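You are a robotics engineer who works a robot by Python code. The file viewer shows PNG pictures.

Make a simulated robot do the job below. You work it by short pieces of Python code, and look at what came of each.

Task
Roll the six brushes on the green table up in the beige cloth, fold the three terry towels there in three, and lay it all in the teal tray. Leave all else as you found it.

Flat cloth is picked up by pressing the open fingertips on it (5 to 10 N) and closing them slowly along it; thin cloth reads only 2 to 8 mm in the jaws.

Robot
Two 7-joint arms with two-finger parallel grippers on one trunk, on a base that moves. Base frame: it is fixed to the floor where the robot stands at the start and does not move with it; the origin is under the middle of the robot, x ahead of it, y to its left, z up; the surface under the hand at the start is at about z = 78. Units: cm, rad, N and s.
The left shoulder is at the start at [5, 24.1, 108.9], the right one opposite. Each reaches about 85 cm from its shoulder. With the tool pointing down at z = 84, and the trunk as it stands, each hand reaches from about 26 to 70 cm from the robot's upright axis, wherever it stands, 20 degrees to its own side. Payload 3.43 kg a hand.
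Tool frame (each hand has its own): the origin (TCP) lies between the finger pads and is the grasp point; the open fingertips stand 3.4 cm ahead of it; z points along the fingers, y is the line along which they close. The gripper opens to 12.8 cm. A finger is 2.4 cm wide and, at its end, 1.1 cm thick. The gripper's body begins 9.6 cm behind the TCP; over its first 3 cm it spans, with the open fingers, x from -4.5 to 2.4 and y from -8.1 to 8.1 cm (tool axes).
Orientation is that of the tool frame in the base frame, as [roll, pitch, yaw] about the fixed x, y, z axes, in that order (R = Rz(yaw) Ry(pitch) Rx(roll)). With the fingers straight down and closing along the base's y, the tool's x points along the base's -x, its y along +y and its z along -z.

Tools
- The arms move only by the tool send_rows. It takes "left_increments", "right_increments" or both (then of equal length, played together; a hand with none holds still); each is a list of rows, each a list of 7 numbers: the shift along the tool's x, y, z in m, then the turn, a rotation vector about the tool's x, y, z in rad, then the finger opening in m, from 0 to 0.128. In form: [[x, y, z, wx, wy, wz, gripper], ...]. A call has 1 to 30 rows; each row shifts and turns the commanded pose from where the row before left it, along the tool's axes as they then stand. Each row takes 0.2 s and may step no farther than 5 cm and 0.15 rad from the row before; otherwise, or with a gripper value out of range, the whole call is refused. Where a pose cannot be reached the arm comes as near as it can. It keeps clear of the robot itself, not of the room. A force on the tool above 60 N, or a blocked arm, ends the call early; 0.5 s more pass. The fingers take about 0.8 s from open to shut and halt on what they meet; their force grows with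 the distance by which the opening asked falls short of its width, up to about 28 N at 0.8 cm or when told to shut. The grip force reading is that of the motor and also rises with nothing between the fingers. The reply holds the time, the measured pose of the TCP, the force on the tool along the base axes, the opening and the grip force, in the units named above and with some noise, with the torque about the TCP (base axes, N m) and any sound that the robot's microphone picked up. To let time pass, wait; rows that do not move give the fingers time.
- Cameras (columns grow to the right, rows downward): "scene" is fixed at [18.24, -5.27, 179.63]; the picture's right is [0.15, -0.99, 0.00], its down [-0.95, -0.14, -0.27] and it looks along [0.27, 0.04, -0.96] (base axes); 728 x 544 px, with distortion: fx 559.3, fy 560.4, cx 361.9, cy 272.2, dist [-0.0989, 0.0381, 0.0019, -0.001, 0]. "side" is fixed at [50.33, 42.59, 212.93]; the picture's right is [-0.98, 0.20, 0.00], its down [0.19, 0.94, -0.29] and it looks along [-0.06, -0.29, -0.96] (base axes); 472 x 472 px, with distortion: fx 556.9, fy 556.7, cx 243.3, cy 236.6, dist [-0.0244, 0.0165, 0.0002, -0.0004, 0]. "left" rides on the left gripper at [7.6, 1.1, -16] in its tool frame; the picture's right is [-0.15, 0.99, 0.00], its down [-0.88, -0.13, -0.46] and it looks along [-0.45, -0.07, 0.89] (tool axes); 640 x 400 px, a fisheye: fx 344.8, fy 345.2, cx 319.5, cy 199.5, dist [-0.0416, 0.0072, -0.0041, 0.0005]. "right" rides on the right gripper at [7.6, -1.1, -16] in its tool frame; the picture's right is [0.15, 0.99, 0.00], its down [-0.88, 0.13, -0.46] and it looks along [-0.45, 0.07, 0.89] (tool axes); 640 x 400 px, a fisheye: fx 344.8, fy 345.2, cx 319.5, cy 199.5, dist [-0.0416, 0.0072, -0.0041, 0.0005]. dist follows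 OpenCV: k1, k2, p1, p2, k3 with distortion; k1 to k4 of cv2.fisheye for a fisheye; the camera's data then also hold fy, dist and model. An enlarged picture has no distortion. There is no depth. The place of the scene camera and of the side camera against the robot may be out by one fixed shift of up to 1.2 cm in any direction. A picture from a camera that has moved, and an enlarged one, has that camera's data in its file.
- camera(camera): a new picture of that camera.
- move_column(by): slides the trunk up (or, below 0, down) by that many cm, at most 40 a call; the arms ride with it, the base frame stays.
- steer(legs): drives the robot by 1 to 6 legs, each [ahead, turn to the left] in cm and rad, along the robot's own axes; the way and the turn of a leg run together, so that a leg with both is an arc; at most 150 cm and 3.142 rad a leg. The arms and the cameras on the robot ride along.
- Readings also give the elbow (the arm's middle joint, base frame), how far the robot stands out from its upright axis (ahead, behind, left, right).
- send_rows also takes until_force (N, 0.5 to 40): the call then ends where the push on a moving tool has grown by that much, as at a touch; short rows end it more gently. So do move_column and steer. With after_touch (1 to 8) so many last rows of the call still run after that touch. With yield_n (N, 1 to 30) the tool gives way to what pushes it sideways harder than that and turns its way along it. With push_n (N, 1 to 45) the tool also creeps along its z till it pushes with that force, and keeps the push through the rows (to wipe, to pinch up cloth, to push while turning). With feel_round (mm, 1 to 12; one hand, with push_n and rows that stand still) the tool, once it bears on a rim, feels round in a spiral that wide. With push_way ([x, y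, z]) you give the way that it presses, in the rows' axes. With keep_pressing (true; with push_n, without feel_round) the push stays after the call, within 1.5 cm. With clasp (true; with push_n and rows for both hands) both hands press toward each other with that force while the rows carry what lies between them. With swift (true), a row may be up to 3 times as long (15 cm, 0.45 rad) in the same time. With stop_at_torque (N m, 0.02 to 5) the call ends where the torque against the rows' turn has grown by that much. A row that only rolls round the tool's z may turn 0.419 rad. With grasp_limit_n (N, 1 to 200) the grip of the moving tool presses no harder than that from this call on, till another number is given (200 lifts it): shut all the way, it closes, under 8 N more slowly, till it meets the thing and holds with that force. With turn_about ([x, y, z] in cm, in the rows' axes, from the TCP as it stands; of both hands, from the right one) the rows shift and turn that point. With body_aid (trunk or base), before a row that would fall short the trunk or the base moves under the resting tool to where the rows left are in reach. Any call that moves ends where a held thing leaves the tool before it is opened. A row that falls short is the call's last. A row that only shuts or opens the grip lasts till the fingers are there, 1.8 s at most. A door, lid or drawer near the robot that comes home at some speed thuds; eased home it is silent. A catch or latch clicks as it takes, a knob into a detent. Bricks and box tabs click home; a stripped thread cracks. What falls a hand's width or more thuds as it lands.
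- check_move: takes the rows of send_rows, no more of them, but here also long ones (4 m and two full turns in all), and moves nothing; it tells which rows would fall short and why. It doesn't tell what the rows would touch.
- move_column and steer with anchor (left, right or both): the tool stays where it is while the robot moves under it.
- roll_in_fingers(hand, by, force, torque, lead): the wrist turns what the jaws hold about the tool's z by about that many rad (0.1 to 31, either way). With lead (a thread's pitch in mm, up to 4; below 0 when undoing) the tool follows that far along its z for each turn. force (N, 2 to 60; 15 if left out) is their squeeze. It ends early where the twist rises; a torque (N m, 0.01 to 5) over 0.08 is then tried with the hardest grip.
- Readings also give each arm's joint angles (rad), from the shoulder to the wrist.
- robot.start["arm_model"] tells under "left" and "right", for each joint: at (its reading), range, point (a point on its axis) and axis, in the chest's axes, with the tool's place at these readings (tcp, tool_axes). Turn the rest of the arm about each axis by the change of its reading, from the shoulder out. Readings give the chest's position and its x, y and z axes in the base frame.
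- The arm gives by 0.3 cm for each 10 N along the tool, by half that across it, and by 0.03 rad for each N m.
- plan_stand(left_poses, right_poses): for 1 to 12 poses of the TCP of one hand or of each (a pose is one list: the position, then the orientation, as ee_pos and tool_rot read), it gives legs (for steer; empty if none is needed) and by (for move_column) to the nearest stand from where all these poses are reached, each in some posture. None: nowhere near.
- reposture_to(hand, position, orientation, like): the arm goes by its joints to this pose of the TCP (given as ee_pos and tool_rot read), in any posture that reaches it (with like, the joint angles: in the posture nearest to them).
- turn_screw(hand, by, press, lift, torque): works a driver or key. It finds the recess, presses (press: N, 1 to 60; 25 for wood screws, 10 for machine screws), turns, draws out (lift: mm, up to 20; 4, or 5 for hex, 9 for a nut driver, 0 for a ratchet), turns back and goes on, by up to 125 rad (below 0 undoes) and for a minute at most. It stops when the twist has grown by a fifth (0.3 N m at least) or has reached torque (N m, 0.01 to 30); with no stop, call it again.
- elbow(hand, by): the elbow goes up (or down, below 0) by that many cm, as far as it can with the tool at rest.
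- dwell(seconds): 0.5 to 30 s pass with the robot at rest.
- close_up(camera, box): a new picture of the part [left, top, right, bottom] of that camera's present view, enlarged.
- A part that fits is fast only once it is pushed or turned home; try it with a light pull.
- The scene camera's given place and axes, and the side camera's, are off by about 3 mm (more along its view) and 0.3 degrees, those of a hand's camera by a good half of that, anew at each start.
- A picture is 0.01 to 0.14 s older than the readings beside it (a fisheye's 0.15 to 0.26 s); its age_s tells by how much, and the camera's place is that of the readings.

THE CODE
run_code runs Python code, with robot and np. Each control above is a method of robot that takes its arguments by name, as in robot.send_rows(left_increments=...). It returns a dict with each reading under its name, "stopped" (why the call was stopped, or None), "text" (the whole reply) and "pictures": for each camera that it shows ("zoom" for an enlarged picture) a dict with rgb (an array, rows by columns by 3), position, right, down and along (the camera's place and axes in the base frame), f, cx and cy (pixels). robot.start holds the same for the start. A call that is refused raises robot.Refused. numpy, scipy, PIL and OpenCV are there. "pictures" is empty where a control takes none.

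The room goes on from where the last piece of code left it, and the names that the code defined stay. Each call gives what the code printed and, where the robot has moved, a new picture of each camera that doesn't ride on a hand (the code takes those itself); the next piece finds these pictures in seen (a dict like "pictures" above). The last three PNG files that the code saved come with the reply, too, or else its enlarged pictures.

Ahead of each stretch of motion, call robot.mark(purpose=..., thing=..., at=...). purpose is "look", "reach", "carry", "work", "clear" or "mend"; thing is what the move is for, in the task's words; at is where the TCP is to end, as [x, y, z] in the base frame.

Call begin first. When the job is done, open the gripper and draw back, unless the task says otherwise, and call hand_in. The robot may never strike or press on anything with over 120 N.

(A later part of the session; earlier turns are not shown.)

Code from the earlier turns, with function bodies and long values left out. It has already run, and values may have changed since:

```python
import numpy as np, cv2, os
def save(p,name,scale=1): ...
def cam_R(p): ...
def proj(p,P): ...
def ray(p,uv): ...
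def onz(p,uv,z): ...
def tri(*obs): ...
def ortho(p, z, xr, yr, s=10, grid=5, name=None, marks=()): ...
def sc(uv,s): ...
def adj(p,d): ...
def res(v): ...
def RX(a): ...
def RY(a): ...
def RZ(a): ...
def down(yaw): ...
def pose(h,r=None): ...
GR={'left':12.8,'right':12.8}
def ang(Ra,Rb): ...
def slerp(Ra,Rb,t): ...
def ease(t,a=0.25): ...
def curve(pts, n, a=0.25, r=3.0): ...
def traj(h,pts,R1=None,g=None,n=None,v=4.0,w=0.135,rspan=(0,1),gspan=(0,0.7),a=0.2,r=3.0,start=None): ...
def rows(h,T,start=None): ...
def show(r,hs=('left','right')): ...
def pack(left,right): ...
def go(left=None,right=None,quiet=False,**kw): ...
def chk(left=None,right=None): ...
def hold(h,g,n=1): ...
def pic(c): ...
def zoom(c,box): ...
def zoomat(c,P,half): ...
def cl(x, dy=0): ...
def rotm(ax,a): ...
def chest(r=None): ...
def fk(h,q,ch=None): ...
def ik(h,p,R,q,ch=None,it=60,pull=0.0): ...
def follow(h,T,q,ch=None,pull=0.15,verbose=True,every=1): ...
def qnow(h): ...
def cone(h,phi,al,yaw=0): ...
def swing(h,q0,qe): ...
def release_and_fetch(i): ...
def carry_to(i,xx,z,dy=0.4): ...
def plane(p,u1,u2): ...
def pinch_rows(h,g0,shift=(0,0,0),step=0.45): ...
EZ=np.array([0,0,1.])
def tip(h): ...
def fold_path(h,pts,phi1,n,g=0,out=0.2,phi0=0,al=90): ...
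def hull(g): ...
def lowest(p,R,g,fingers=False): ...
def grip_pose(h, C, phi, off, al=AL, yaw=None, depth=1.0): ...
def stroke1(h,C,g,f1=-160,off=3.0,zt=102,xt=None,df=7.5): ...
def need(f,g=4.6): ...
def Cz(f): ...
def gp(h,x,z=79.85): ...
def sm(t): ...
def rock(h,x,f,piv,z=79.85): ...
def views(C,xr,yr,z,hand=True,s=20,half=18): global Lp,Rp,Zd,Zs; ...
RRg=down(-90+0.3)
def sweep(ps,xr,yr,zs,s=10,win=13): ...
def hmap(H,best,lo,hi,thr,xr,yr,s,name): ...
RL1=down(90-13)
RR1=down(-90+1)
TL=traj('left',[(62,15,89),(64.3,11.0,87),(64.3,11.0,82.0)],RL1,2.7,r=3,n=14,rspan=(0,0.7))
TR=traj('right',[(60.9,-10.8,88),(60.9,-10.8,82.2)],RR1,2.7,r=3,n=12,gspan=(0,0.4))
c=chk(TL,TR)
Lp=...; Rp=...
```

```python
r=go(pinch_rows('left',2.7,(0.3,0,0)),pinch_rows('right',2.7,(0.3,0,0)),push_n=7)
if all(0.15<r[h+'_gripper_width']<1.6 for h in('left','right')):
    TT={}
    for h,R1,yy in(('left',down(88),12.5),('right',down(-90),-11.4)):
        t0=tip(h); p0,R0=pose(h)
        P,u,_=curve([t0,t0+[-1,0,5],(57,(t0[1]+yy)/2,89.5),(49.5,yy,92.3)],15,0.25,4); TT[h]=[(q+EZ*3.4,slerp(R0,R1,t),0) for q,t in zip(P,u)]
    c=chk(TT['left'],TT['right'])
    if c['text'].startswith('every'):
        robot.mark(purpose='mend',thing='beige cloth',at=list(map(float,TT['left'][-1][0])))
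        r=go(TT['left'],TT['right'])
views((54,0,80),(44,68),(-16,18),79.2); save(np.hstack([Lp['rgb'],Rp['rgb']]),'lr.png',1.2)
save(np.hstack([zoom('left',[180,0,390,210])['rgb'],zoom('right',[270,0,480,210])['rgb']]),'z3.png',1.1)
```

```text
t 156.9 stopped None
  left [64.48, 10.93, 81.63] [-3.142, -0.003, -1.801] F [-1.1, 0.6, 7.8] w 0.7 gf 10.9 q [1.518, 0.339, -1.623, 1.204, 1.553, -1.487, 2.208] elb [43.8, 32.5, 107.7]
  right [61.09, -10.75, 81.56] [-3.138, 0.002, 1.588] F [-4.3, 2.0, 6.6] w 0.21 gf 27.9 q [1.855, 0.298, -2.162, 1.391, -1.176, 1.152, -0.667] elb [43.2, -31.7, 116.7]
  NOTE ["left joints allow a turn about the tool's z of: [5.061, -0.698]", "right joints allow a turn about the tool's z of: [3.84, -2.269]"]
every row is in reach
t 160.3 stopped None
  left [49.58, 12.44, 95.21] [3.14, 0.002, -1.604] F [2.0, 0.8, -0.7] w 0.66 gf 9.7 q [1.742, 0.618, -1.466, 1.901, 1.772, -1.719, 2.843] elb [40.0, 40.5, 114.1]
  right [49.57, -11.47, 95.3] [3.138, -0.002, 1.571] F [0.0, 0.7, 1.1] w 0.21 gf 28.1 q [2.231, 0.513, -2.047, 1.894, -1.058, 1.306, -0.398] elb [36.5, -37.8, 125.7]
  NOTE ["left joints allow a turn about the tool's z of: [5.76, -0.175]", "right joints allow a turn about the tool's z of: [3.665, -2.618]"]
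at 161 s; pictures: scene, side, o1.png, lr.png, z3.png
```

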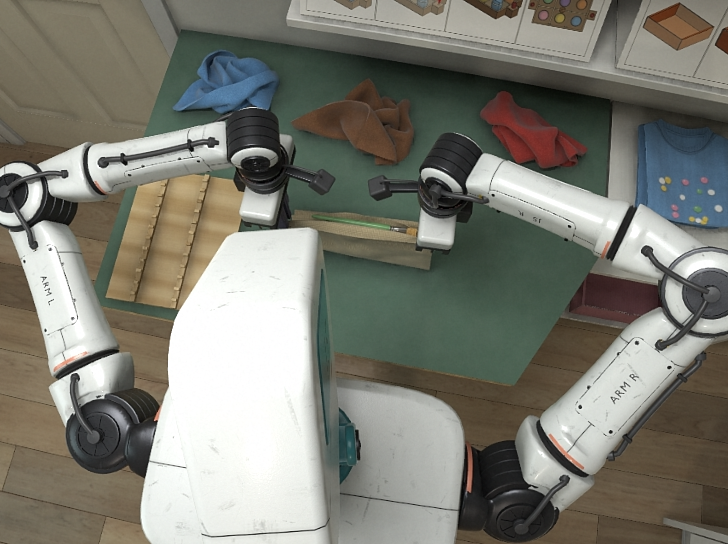

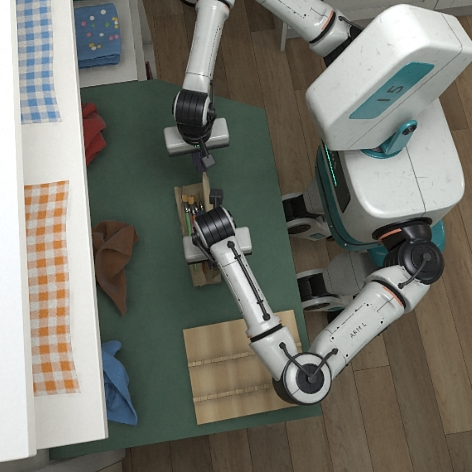

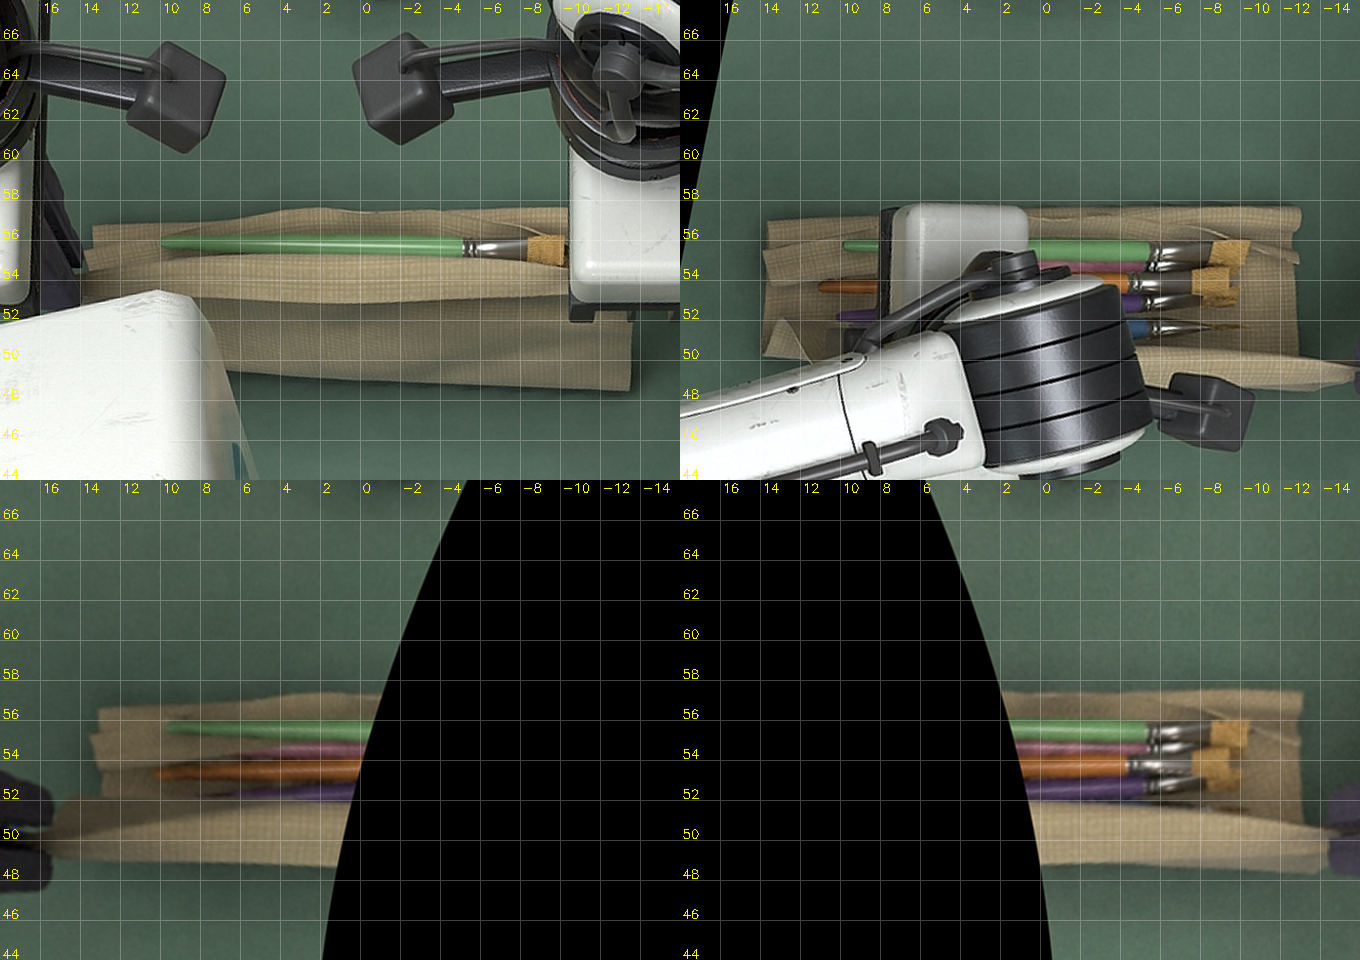

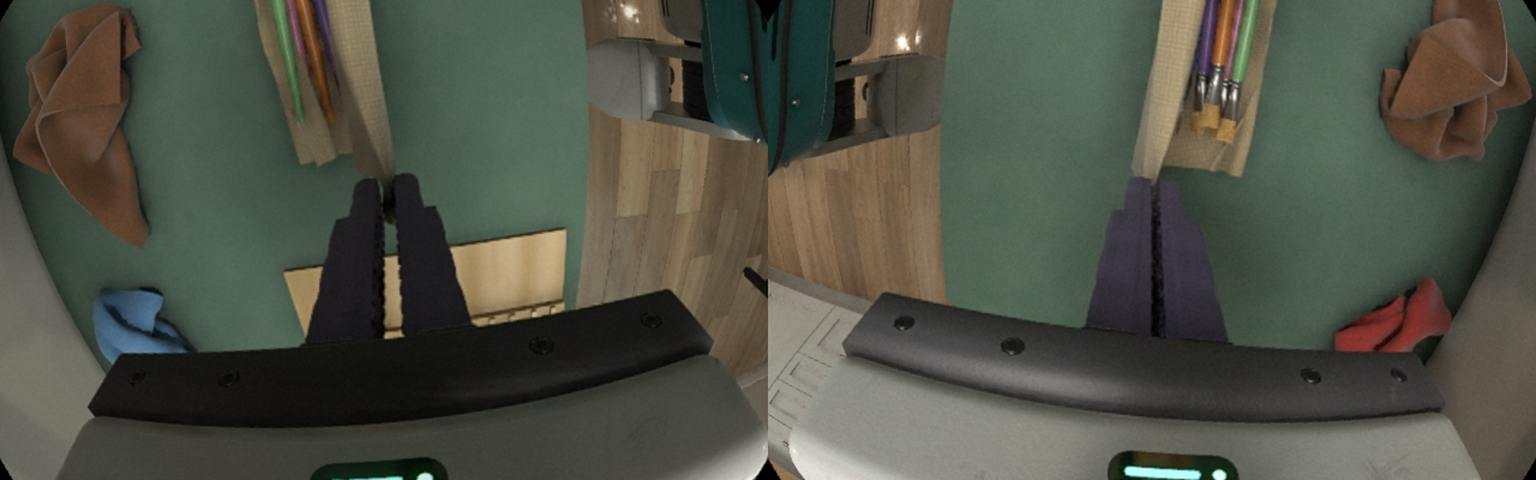

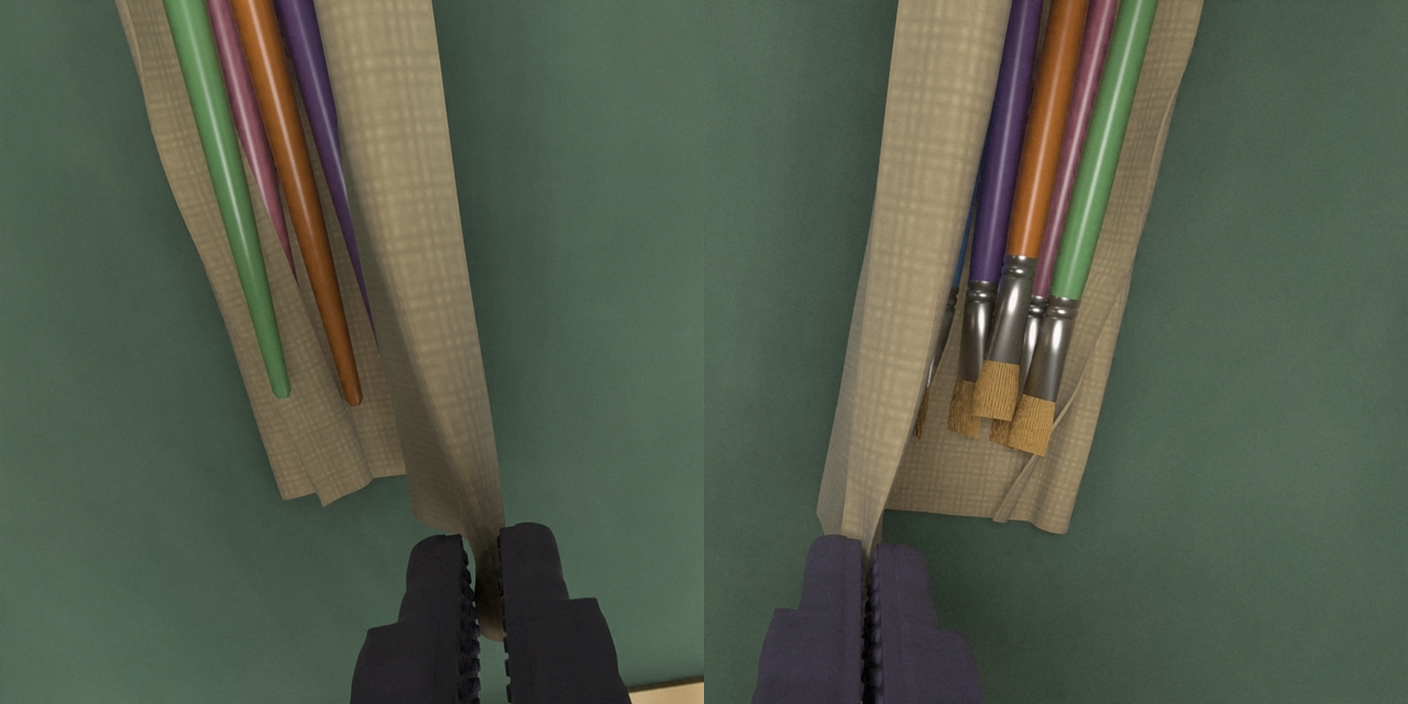

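```python
TT={}
for h,R1,yy in(('left',down(80),12.8),('right',down(-90),-11.4)):
    t0=tip(h); p0,R0=pose(h)
    P,u,_=curve([t0,(42.5,yy,86.5),(39.3,yy,79.3)],11,0.25,4); T=[(q+EZ*3.4,slerp(R0,R1,t),0) for q,t in zip(P,u)]
    p,R,_=T[-1]; T+=[(p,R,2.8)]*3
    Rn=down(88) if h=='left' else down(-90)
    T+=traj(h,[p+[0,0,5.5],(50,yy+(0.6 if h=='left' else -0.6),88.5)],Rn,2.8,start=(p,R,2.8),n=8,r=3); TT[h]=T
c=chk(TT['left'],TT['right'])
if c['text'].startswith('every'):
    robot.mark(purpose='mend',thing='beige cloth',at=list(map(float,TT['left'][-1][0])))
    r=go(TT['left'],TT['right'])
    views((50,0,80),(36,60),(-16,18),78.8)
    save(np.hstack([zoom('left',[180,0,420,240])['rgb'],zoom('right',[220,0,460,240])['rgb']]),'z3.png',1.1); save(zoomat('scene',(53,0,80),15),'z1.png',1.8)
```

```text
every row is in reach
t 165.7 stopped None
  left [50.09, 13.41, 88.47] [3.138, 0.005, -1.606] F [0.0, 0.0, 0.1] w 2.76 gf 0.0 q [1.422, 0.632, -1.302, 1.936, 1.524, -1.787, 2.819] elb [39.9, 40.9, 105.9]
  right [49.96, -12.03, 88.49] [3.14, -0.004, 1.573] F [-1.7, 1.1, -1.4] w 2.83 gf 0.1 q [2.135, 0.497, -2.147, 1.93, -1.178, 1.161, -0.367] elb [38.2, -37.4, 123.3]
  NOTE ["left joints allow a turn about the tool's z of: [5.76, -0.175]", "right joints allow a turn about the tool's z of: [3.665, -2.618]"]
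at 166 s; pictures: scene, side, o1.png, z3.png, z1.png
```

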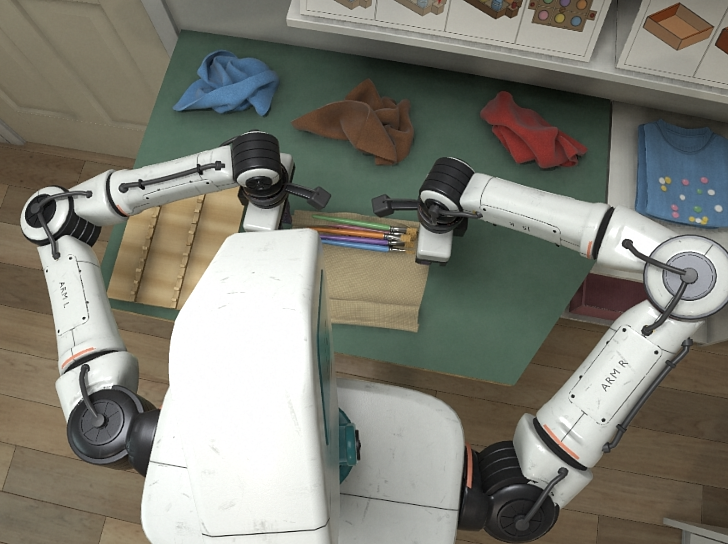

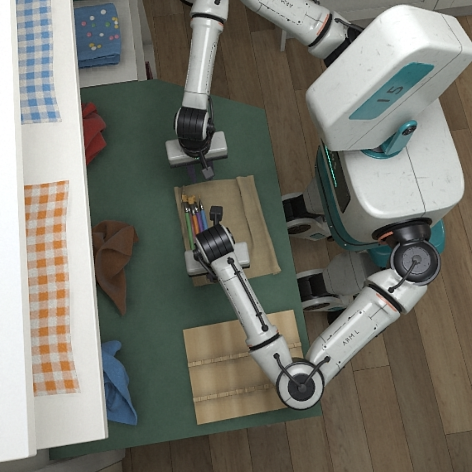

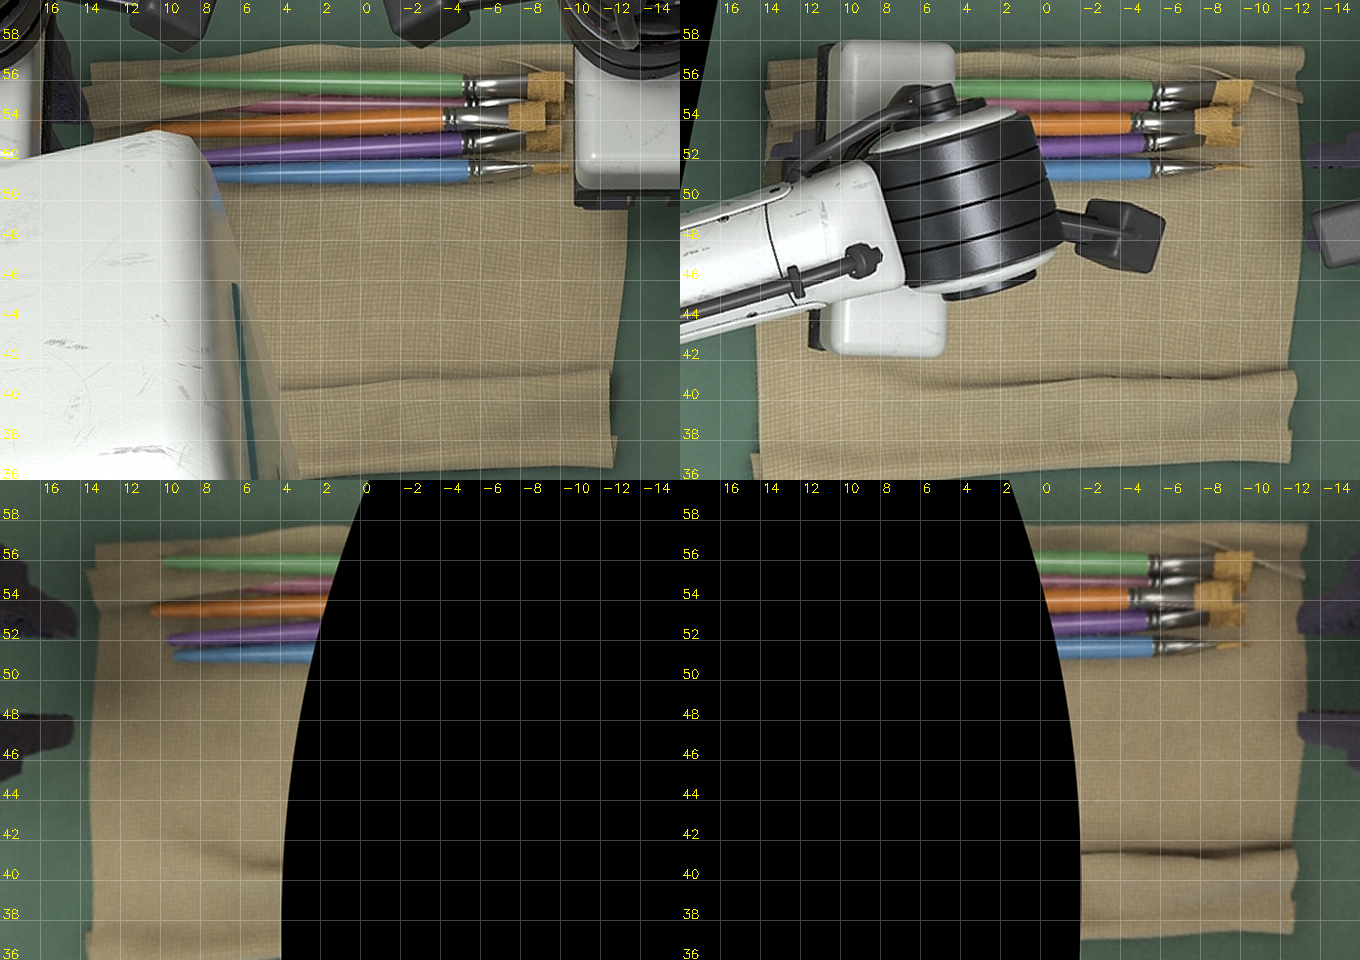

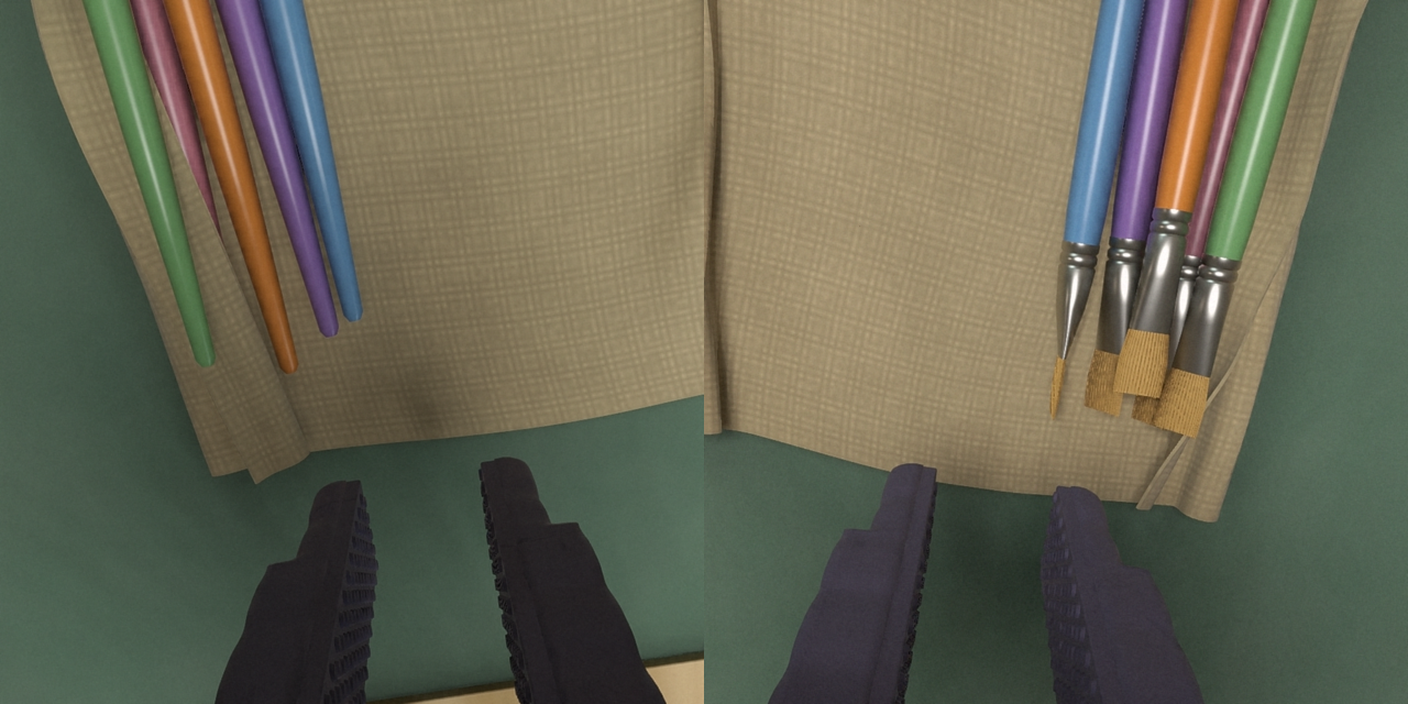

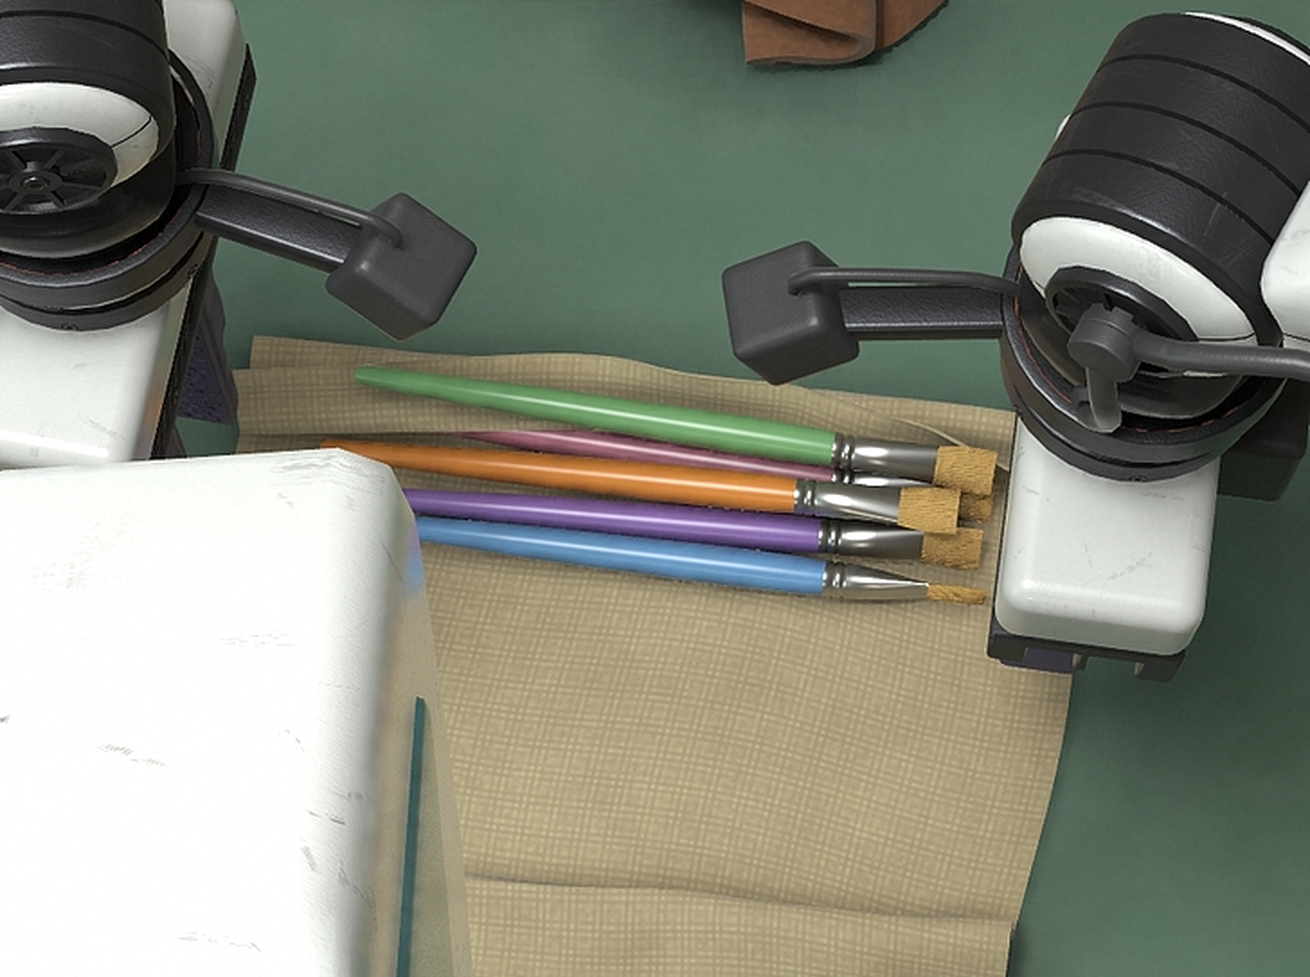

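```python
robot.mark(purpose='mend',thing='beige cloth',at=[54.3,12.5,81.82])
RL1=down(90); RR1=down(-90)
r=go(traj('left',[(54.3,12.5,85),(54.3,12.5,81.82)],RL1,3.2,n=8),traj('right',[(55.0,-11.95,85),(55.0,-11.95,81.75)],RR1,2.7,n=8),quiet=True)
Lp0=pic('left'); Rp0=pic('right')
TL=pinch_rows('left',3.2,(1.4,0,0)); TR=pinch_rows('right',2.7,(1.1,0,0))
r=go(TL+TL[-1:],TR)
Lp=pic('left'); Rp=pic('right'); save(np.vstack([np.hstack([Lp0['rgb'],Rp0['rgb']]),np.hstack([Lp['rgb'],Rp['rgb']])]),'lr.png',1.2)
save(np.hstack([zoom('left',[220,20,420,220])['rgb'],zoom('right',[220,20,420,220])['rgb']]),'z3.png',1.1)
```

```text
t 169.3 stopped None
  left [55.68, 12.51, 81.91] [-3.138, -0.007, -1.571] F [-0.6, 0.2, -0.4] w 0.7 gf 11.4 q [1.325, 0.55, -1.368, 1.695, 1.372, -1.66, 2.686] elb [40.7, 38.6, 103.0]
  right [56.12, -11.93, 81.82] [-3.14, 0.0, 1.566] F [-2.8, -0.2, 4.0] w 0.17 gf 28.5 q [1.941, 0.396, -2.201, 1.662, -1.234, 1.087, -0.494] elb [41.6, -34.6, 118.8]
  NOTE ["left joints allow a turn about the tool's z of: [5.585, -0.349]", "right joints allow a turn about the tool's z of: [3.665, -2.443]"]
at 169 s; pictures: scene, side, lr.png, z3.png
```

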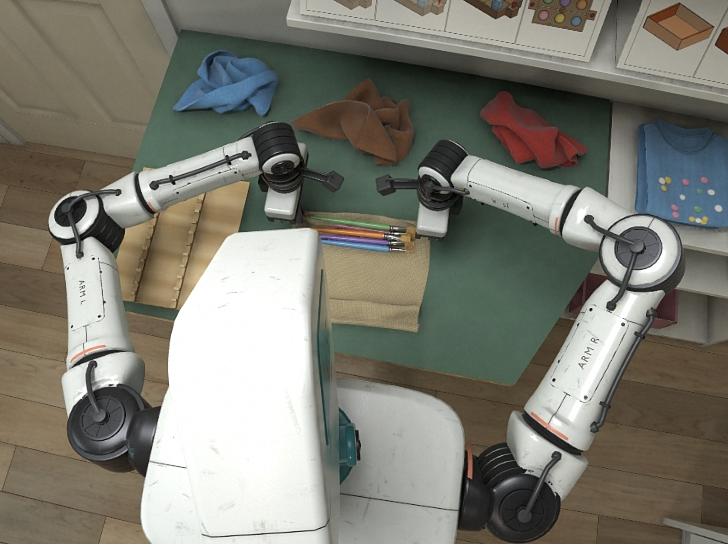

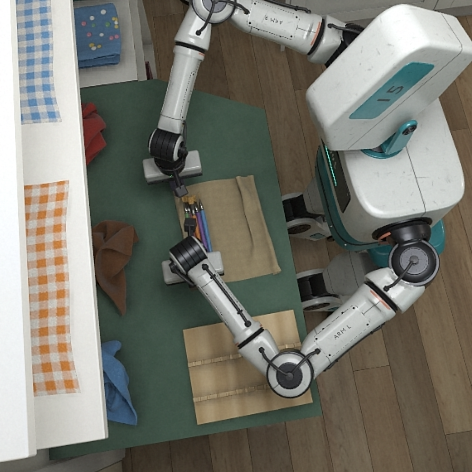

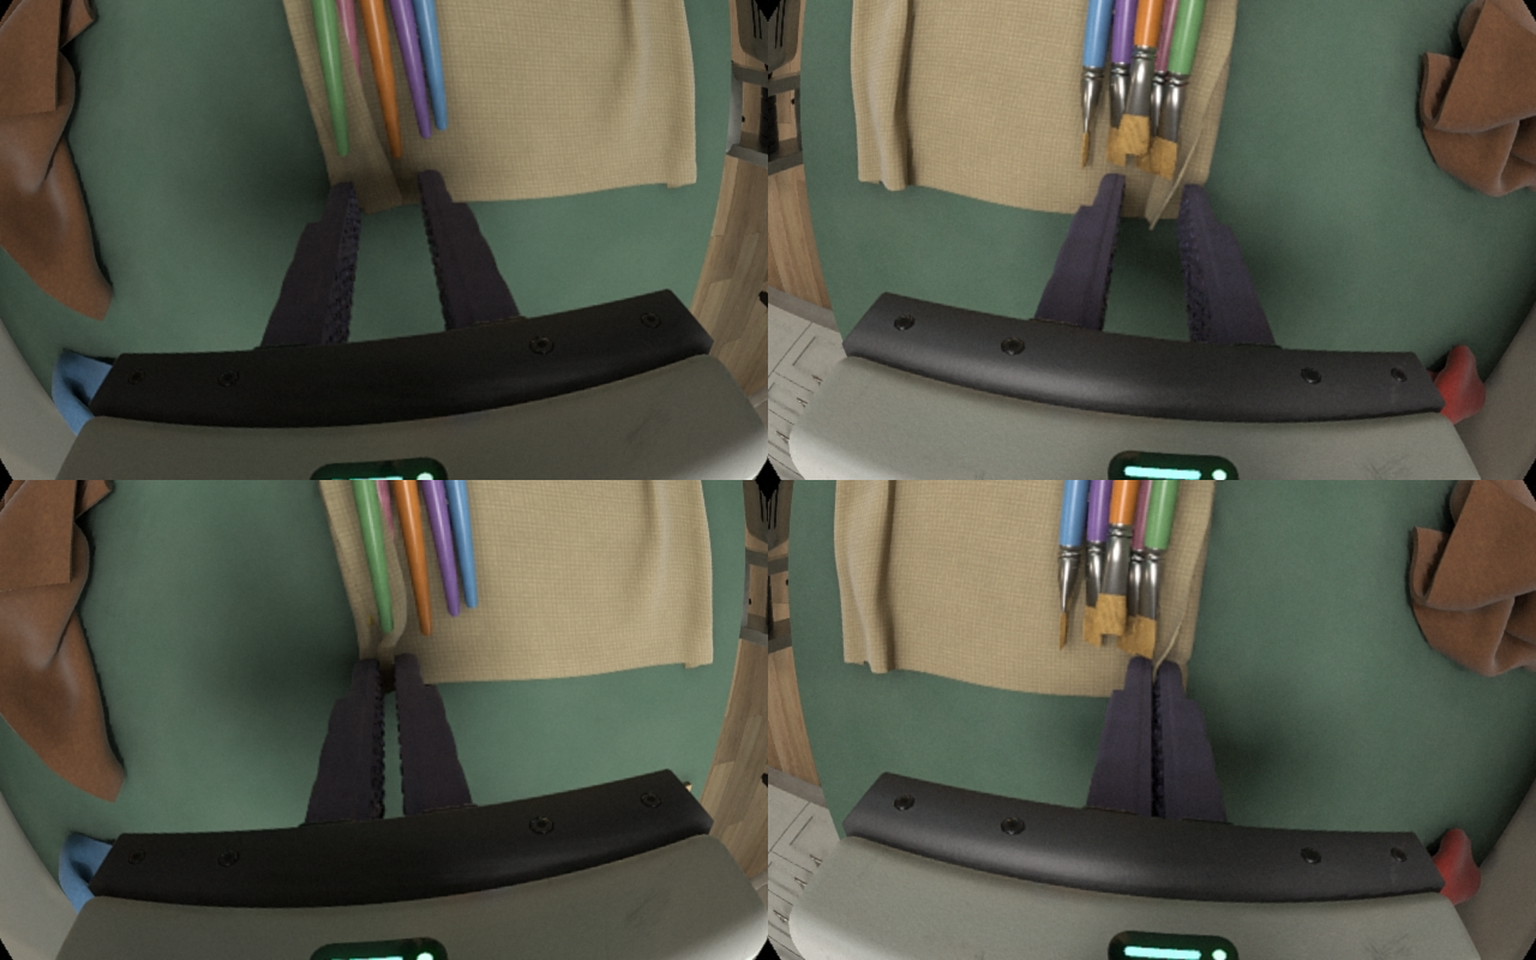

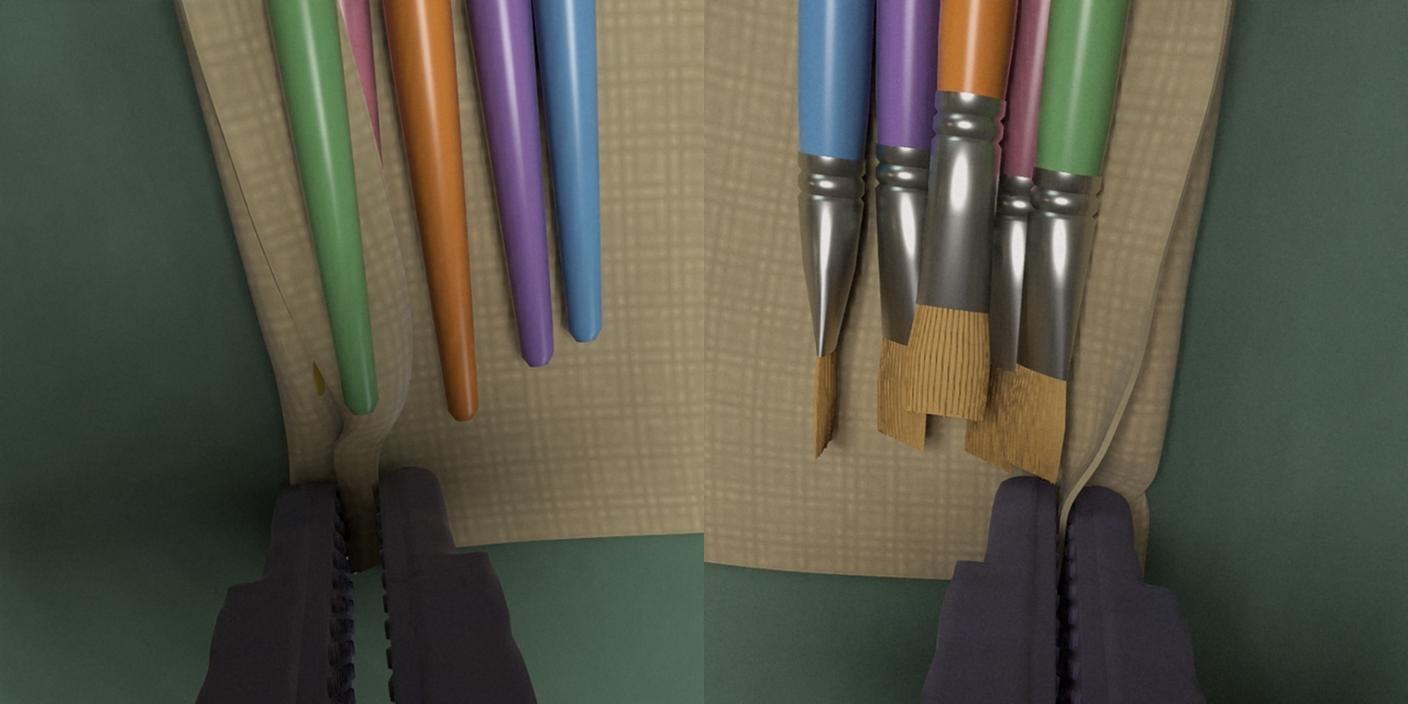

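```python
pl,Rl=pose('left'); pr,Rr=pose('right')
robot.mark(purpose='work',thing='beige cloth',at=[57.2,12.9,86.2])
r=go(traj('left',[(57.0,12.8,83.6),(57.2,12.9,86.0)],RL1,0,n=10),traj('right',[(57.4,-12.2,83.8),(57.5,-12.3,86.8)],RR1,0,n=10))
views((53,0,80),(44,62),(-16,18),79.2)
save(np.hstack([zoom('left',[220,0,460,240])['rgb'],zoom('right',[180,0,420,240])['rgb']]),'z3.png',1.1); save(zoomat('scene',(54,0,80),15),'z1.png',1.8)
```

```text
t 171.6 stopped None
  left [57.18, 12.82, 85.94] [-3.14, 0.0, -1.571] F [0.4, 0.2, -1.4] w 0.7 gf 10.5 q [1.393, 0.525, -1.323, 1.635, 1.424, -1.737, 2.649] elb [41.4, 38.0, 104.9]
  right [57.51, -12.34, 86.74] [-3.142, 0.0, 1.574] F [-1.1, 1.7, -0.4] w 0.17 gf 27.4 q [2.002, 0.419, -2.14, 1.611, -1.166, 1.199, -0.571] elb [40.8, -35.2, 120.5]
  NOTE ["left joints allow a turn about the tool's z of: [5.585, -0.349]", "right joints allow a turn about the tool's z of: [3.665, -2.443]"]
at 172 s; pictures: scene, side, o1.png, z3.png, z1.png
```

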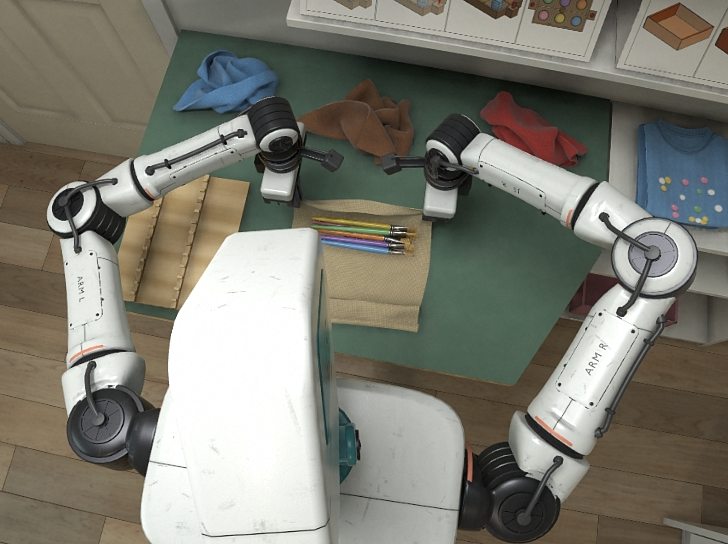

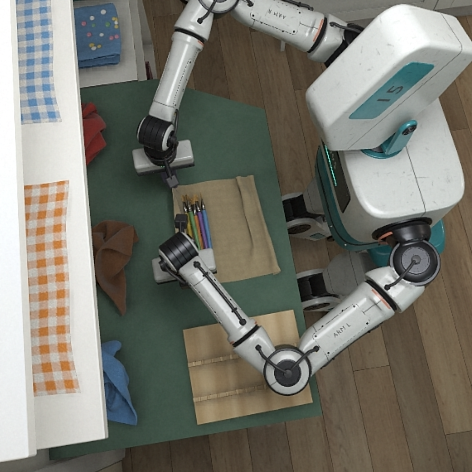

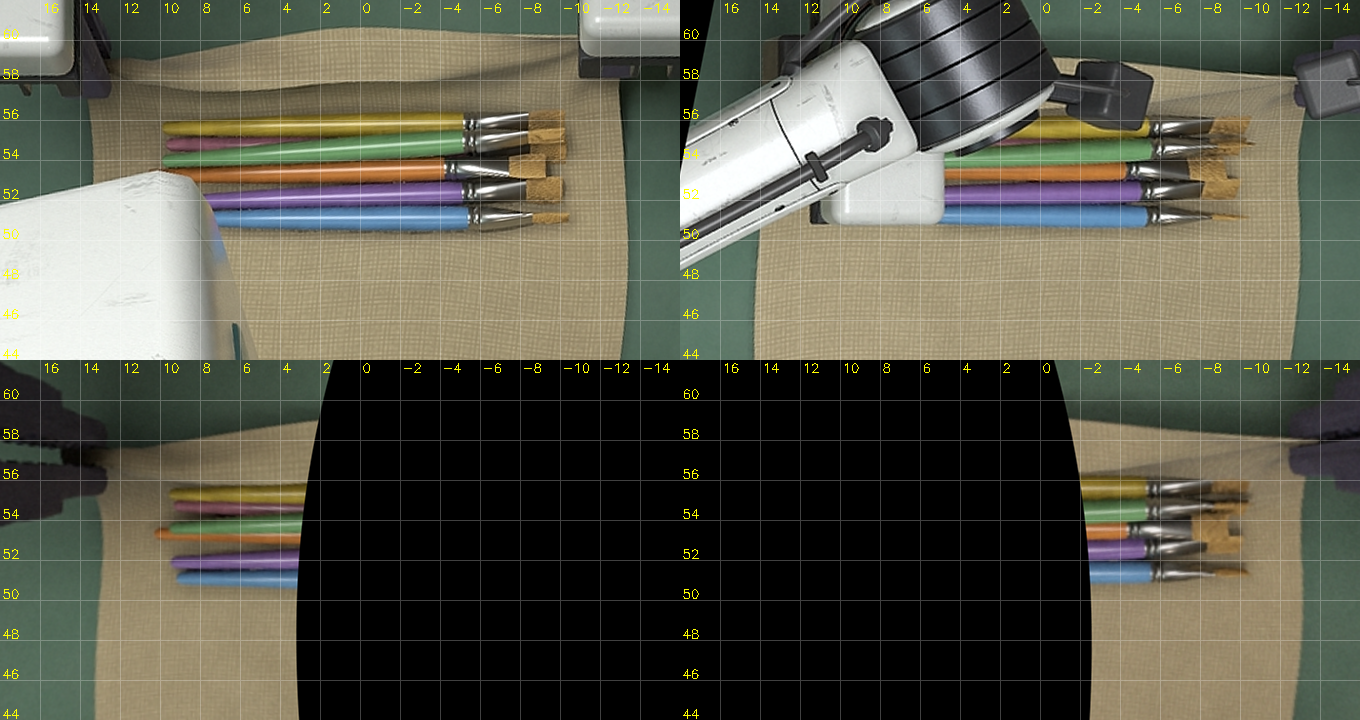

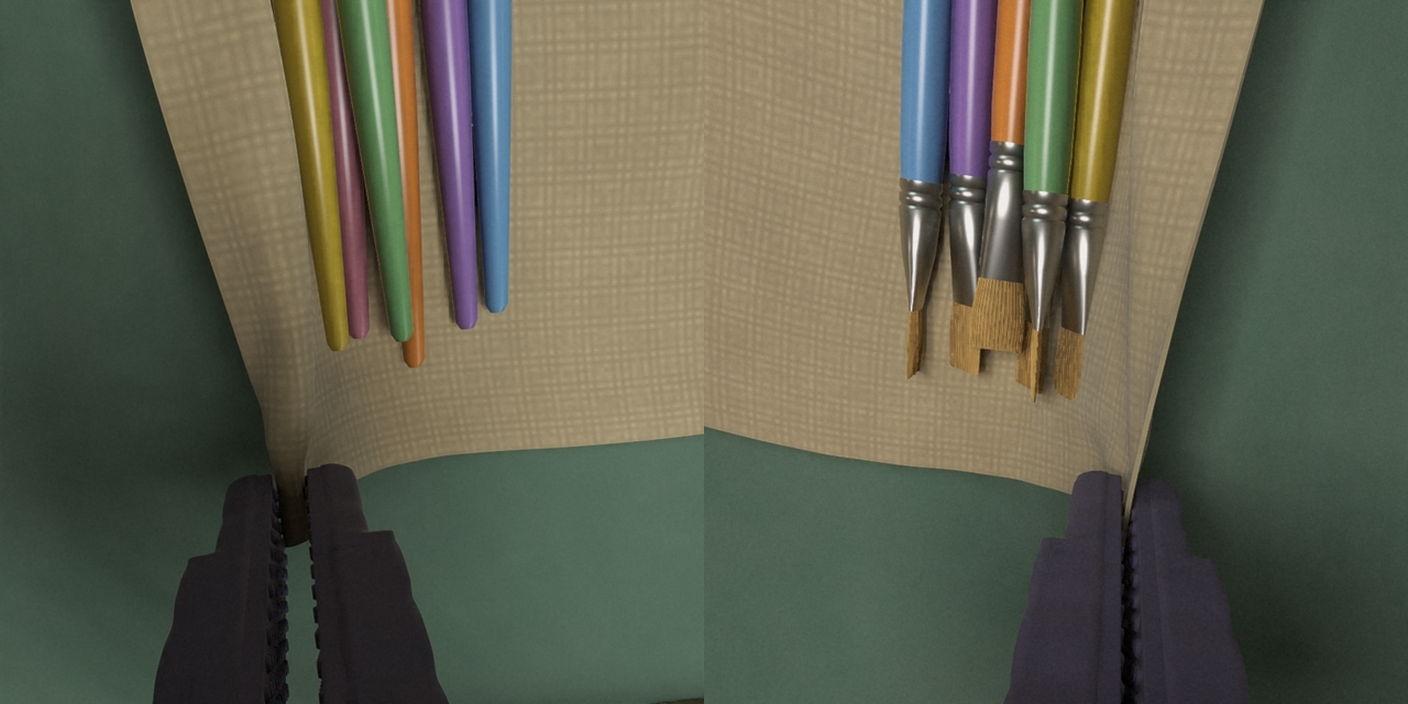

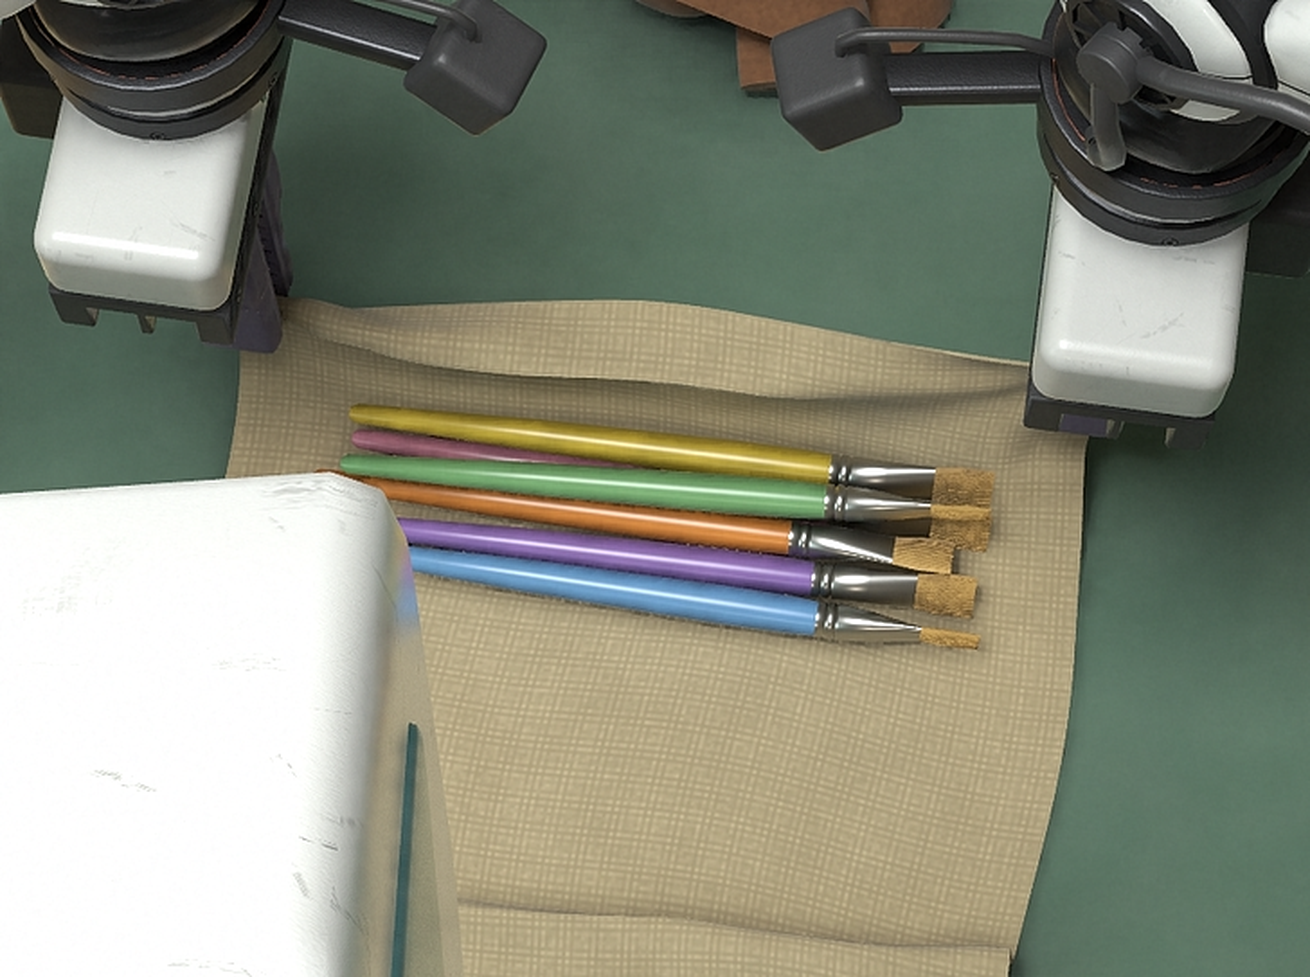

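```python
YAW=0.0; U=np.array([1.,0,0]); V=np.array([0,1.,0])
TT={}
for h,pts in(('left',[(55.8,12.9,83.6),(53.6,13.0,83.4),(51.3,13.0,80.7)]),('right',[(55.9,-12.3,84.4),(53.3,-12.4,84.0),(50.5,-12.4,80.5)])):
    t0=tip(h); p0,R0=pose(h)
    P,u,_=curve([t0]+pts,14,0.25,2); T=[]
    for q,t in zip(P,u):
        R=cone(h,-38*t,90,-3*t if h=='left' else 0); T.append((q-3.4*R[:,2],R,0))
    TT[h]=T
c=chk(TT['left'],TT['right'])
if c['text'].startswith('every'):
    robot.mark(purpose='work',thing='beige cloth',at=list(map(float,TT['left'][-1][0])))
    r=go(TT['left'],TT['right'])
    views((53,0,80),(44,62),(-16,18),79.5)
    save(np.hstack([zoom('left',[220,0,460,240])['rgb'],zoom('right',[180,0,420,240])['rgb']]),'z3.png',1.1); save(zoomat('scene',(54,0,80),15),'z1.png',1.8)
```

```text
every row is in reach
t 175.1 stopped None
  left [49.23, 13.1, 83.43] [-2.482, 0.007, -1.62] F [1.6, 1.2, -0.5] w 0.73 gf 11.6 q [0.986, 0.723, -1.328, 2.452, 0.494, -1.759, 3.007] elb [34.7, 43.2, 96.2]
  right [48.39, -12.4, 83.19] [2.478, 0.004, 1.571] F [0.9, 3.2, 2.2] w 0.17 gf 28.5 q [1.991, 0.414, -2.299, 2.454, -2.379, 1.283, 0.679] elb [41.0, -35.2, 120.0]
  NOTE ["left joints allow a turn about the tool's z of: [6.283, -1.047]", "right joints allow a turn about the tool's z of: [3.316, -4.014]"]
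at 175 s; pictures: scene, side, o1.png, z3.png, z1.png
```

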